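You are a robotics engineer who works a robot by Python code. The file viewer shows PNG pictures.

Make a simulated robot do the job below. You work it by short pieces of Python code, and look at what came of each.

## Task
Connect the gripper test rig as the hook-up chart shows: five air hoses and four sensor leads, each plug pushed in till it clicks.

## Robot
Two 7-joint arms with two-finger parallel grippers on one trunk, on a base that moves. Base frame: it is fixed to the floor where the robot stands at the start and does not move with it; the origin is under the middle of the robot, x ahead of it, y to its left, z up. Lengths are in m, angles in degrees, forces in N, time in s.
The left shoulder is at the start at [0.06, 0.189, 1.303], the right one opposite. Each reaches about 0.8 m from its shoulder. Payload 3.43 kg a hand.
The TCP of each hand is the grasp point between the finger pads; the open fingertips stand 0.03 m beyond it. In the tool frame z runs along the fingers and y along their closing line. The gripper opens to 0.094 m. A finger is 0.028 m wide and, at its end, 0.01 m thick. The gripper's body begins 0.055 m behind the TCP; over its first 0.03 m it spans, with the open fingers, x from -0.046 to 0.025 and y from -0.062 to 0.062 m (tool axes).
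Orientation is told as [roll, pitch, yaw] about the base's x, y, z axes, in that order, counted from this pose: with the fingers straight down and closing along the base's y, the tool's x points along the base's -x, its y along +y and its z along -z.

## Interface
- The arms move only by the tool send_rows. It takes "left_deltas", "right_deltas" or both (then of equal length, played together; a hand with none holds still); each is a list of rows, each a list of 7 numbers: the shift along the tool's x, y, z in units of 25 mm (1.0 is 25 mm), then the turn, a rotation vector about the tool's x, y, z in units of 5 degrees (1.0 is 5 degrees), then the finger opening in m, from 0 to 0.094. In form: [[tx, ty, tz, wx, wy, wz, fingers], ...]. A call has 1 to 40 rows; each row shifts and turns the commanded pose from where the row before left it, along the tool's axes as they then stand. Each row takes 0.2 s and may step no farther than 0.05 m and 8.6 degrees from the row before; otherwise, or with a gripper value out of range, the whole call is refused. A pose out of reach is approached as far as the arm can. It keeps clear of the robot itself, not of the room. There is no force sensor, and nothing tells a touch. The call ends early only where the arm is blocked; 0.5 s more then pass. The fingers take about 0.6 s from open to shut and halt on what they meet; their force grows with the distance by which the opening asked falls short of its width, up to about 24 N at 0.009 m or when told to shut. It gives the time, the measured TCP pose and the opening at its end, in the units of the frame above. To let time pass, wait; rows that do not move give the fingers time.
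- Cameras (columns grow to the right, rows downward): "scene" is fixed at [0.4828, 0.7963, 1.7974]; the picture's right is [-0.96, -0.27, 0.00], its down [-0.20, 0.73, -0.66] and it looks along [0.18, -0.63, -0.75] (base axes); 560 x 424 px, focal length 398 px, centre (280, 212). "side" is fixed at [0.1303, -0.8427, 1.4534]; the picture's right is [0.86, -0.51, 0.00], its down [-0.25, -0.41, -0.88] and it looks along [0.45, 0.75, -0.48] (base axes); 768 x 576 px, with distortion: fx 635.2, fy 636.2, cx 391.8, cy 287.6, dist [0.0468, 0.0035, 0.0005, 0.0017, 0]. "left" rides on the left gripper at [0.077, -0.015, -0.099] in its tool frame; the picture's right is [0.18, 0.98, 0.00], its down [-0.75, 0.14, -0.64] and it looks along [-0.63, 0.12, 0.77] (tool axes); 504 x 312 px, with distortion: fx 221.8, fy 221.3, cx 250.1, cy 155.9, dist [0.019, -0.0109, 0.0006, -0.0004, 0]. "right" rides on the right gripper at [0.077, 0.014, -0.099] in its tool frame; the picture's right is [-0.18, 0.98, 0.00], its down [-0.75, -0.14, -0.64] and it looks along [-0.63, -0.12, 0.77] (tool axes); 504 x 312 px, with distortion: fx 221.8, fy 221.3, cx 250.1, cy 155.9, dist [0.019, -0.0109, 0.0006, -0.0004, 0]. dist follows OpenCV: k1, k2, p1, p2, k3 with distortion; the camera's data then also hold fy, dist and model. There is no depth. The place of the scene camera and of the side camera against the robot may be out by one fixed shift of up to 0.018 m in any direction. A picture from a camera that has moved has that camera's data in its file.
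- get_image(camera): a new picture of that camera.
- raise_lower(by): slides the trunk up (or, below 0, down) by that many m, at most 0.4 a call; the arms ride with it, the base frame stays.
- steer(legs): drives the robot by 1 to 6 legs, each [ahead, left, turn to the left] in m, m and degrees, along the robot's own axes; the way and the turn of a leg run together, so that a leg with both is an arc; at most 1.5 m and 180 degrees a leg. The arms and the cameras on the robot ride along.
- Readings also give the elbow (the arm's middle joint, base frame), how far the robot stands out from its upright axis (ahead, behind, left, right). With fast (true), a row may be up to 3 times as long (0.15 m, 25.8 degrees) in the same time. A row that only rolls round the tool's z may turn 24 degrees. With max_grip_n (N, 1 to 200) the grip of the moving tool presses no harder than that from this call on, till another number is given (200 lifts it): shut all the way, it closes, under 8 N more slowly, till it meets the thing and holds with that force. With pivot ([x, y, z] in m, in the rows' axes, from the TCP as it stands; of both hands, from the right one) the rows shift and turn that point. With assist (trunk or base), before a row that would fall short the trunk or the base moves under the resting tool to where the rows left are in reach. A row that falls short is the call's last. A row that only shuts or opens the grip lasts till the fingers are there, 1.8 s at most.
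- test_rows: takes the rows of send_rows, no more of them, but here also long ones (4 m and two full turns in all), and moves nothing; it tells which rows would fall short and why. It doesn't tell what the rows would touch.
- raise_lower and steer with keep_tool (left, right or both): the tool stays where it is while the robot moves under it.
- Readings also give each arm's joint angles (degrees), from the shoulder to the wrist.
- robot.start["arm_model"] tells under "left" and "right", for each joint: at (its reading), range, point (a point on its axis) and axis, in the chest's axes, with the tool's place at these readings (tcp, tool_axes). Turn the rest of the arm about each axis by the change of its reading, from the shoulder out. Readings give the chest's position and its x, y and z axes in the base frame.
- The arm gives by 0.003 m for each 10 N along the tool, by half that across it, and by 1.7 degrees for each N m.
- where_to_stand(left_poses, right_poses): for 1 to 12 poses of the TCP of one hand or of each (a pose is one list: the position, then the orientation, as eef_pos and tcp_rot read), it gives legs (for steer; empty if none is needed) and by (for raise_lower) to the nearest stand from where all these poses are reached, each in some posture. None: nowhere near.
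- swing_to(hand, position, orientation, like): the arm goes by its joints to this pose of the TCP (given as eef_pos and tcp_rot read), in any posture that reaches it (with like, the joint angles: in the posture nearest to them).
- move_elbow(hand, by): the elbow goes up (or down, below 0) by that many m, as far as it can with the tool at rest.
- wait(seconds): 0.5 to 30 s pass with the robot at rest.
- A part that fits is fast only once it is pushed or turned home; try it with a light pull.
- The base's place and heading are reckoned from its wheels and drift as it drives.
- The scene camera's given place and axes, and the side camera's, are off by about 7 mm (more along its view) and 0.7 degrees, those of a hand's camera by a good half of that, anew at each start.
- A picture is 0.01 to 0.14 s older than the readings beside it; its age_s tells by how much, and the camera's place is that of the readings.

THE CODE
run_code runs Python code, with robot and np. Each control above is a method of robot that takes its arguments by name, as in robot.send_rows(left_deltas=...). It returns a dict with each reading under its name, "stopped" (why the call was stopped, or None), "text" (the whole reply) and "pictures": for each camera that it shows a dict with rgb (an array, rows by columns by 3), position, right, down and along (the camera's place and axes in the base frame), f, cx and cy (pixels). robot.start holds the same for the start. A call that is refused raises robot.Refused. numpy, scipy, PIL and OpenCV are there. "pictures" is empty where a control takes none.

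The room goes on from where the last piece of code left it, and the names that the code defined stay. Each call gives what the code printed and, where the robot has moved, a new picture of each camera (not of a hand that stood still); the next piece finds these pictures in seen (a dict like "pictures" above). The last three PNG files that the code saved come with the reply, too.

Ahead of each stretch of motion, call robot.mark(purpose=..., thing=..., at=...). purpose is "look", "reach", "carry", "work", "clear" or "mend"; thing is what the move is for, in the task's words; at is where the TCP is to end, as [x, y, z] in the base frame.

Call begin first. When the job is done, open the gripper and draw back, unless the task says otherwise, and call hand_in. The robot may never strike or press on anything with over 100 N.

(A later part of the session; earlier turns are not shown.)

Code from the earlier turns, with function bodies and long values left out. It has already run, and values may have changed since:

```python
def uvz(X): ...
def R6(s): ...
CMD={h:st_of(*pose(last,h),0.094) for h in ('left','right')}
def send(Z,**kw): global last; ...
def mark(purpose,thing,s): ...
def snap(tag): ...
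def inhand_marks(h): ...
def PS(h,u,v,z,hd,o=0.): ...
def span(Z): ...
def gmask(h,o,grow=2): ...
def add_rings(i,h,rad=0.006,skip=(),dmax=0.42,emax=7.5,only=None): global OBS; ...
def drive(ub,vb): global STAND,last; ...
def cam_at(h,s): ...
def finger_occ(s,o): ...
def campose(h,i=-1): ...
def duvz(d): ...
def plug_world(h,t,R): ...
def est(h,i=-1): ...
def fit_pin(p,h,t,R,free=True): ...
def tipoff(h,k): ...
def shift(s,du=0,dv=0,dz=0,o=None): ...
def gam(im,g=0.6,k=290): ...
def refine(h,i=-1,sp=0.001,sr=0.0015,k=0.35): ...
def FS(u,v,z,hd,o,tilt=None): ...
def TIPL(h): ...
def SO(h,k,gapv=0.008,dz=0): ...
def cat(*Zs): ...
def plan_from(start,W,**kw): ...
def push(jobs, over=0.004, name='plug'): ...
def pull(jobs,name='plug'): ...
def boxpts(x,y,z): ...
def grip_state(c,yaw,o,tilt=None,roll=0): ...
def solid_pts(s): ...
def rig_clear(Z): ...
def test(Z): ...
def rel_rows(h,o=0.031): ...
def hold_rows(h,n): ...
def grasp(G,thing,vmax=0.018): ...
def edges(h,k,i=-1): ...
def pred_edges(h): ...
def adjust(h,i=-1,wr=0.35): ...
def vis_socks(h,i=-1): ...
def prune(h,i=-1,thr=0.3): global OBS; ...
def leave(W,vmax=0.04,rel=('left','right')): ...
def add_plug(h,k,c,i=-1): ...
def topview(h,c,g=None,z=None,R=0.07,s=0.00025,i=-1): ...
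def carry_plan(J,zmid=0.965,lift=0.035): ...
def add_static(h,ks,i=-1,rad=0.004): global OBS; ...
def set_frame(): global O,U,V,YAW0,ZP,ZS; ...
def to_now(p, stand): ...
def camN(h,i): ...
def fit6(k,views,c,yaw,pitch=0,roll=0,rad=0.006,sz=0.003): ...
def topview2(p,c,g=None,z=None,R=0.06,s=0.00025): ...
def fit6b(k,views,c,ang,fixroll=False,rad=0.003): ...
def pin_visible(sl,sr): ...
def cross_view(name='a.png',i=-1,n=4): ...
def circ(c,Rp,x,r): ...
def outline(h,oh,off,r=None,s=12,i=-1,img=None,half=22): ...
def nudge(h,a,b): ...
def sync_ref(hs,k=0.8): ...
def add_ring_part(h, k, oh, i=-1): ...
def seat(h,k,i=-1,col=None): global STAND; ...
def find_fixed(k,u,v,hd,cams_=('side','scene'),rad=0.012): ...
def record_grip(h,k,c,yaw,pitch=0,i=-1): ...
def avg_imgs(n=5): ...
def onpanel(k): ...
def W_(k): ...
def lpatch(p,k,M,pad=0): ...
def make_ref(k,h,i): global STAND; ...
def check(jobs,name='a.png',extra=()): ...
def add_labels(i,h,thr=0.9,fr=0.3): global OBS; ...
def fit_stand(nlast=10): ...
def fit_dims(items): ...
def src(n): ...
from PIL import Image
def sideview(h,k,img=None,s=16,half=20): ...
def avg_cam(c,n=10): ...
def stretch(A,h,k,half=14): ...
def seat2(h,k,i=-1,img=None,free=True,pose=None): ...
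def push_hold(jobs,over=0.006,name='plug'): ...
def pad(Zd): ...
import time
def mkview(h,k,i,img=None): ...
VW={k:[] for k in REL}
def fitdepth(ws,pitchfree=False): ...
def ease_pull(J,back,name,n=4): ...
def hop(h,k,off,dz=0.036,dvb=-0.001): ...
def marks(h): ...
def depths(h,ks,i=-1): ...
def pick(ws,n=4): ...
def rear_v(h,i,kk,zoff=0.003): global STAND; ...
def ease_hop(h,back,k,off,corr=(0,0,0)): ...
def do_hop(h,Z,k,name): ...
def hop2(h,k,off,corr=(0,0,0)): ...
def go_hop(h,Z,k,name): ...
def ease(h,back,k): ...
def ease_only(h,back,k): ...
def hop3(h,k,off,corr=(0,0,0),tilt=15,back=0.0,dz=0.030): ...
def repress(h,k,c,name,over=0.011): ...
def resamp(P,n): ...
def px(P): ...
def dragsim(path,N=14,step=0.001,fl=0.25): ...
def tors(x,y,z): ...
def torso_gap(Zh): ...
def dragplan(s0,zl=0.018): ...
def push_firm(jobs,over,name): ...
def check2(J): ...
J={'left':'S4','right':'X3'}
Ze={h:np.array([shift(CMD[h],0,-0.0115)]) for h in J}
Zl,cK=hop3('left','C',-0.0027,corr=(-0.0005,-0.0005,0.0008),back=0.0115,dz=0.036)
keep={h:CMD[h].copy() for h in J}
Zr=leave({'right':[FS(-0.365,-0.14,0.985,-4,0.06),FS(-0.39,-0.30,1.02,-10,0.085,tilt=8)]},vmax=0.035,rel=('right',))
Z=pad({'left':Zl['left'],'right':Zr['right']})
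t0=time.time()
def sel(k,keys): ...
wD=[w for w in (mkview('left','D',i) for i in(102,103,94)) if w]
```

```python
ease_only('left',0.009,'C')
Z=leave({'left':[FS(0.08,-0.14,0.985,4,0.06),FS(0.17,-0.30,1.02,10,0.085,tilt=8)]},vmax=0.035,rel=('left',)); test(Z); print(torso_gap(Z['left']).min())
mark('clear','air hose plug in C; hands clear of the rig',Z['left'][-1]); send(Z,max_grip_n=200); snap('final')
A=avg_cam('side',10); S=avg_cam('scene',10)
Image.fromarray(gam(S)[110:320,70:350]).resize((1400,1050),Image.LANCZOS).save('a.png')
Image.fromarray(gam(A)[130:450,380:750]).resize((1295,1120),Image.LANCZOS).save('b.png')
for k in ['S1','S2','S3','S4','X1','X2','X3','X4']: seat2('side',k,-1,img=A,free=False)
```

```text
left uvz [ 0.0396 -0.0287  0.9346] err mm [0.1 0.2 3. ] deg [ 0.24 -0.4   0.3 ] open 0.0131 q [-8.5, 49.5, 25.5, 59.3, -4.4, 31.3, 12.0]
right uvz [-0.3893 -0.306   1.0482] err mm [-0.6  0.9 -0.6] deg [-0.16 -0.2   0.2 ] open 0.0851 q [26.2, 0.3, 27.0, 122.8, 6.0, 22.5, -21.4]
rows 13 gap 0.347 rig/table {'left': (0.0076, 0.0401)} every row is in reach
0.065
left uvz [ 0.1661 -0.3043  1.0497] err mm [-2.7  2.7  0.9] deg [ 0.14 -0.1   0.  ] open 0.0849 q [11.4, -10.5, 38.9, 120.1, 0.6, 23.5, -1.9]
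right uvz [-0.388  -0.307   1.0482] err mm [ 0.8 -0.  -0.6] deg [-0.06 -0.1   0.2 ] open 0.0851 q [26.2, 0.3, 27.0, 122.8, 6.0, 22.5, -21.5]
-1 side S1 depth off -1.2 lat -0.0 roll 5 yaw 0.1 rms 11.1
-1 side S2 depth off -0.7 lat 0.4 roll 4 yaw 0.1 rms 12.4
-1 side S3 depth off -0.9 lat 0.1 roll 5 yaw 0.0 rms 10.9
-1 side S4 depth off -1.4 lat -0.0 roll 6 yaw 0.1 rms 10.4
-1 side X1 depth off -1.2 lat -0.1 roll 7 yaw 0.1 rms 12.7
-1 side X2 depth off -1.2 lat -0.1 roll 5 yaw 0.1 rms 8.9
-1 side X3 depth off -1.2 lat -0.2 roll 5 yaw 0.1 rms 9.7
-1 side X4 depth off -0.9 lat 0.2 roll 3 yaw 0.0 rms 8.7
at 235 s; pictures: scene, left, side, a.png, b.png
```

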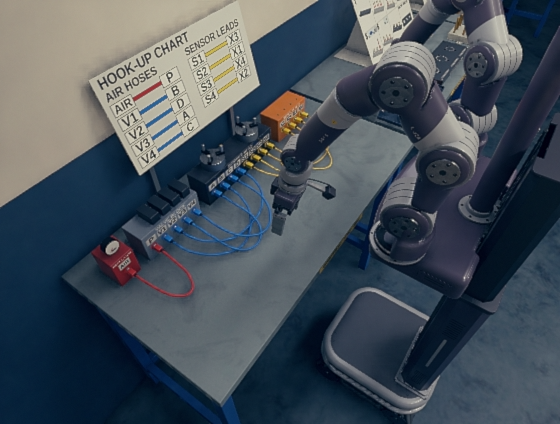

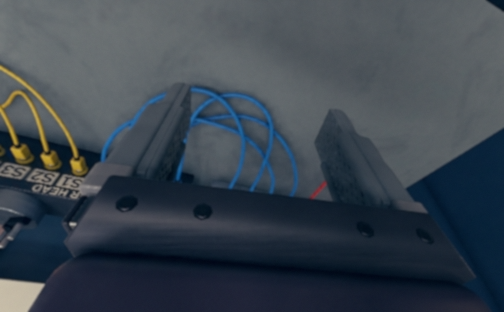

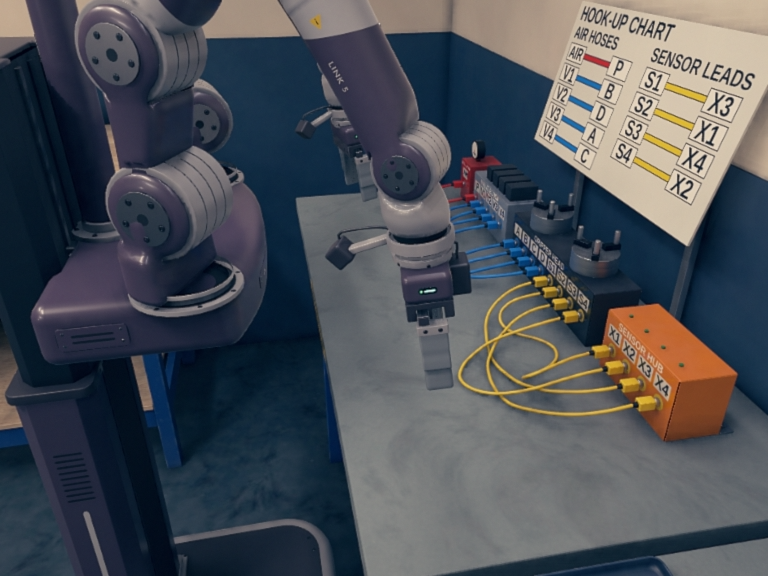

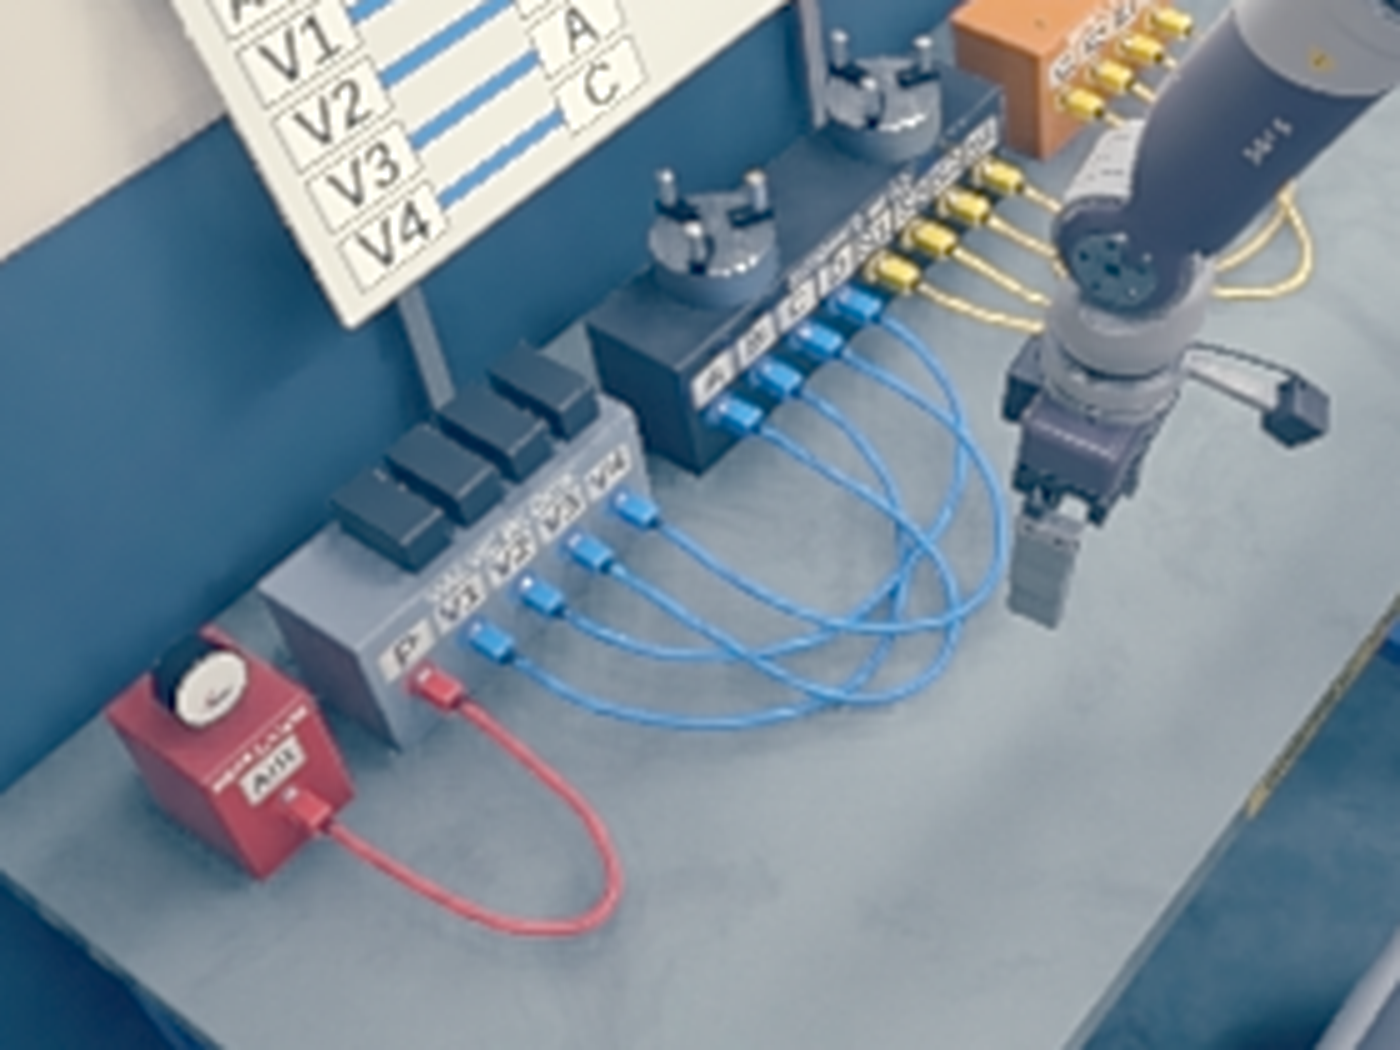

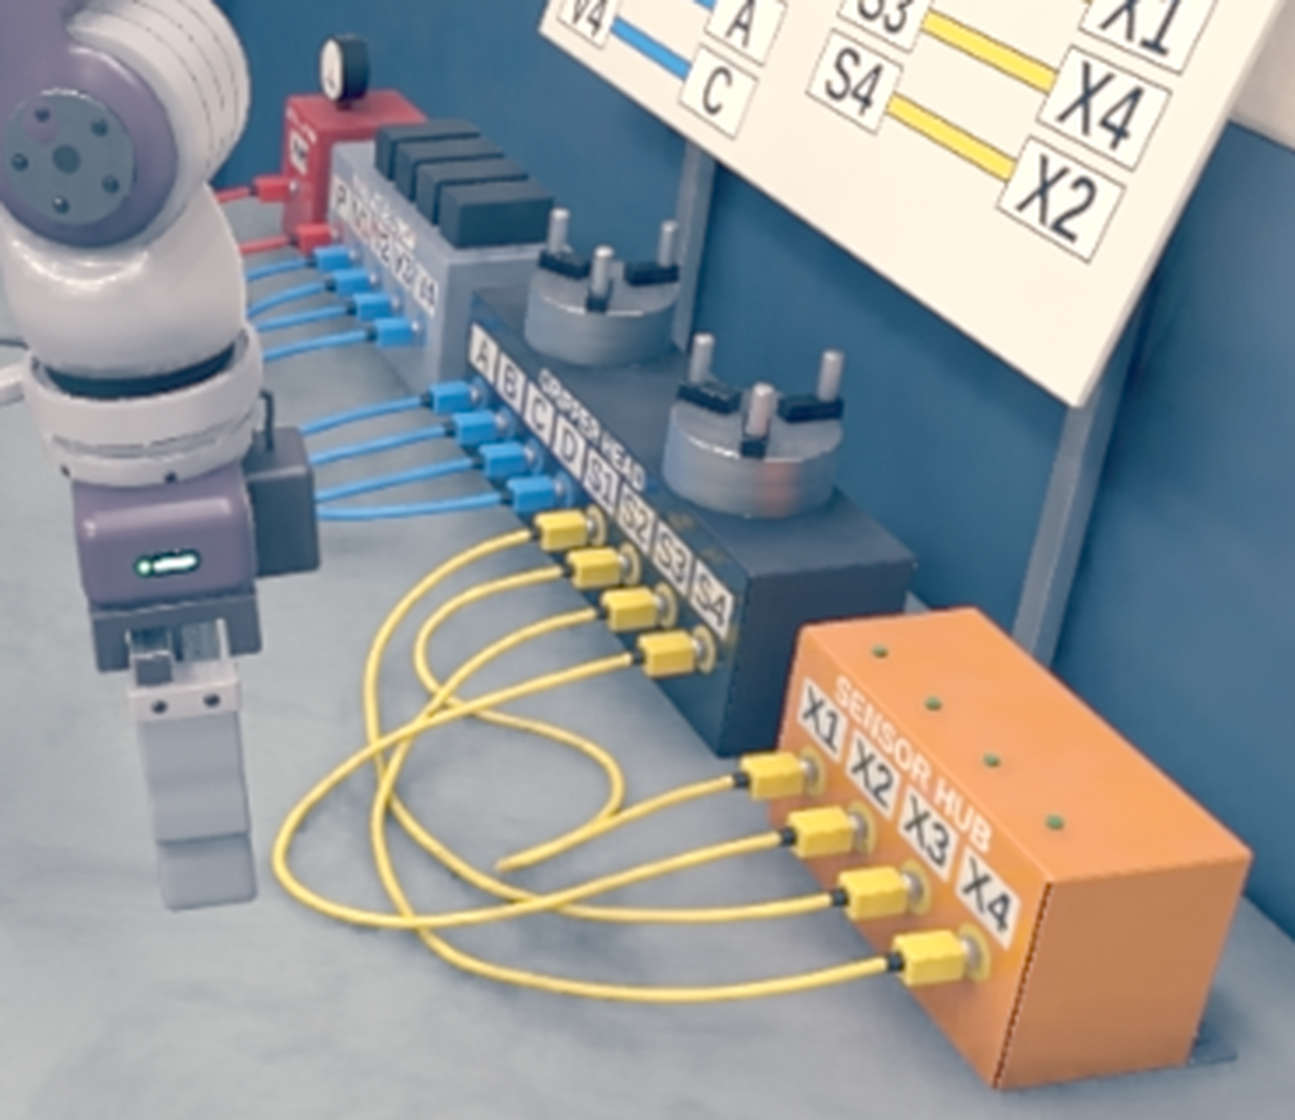

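Request:
hand_in()

```text
Handed in.
```

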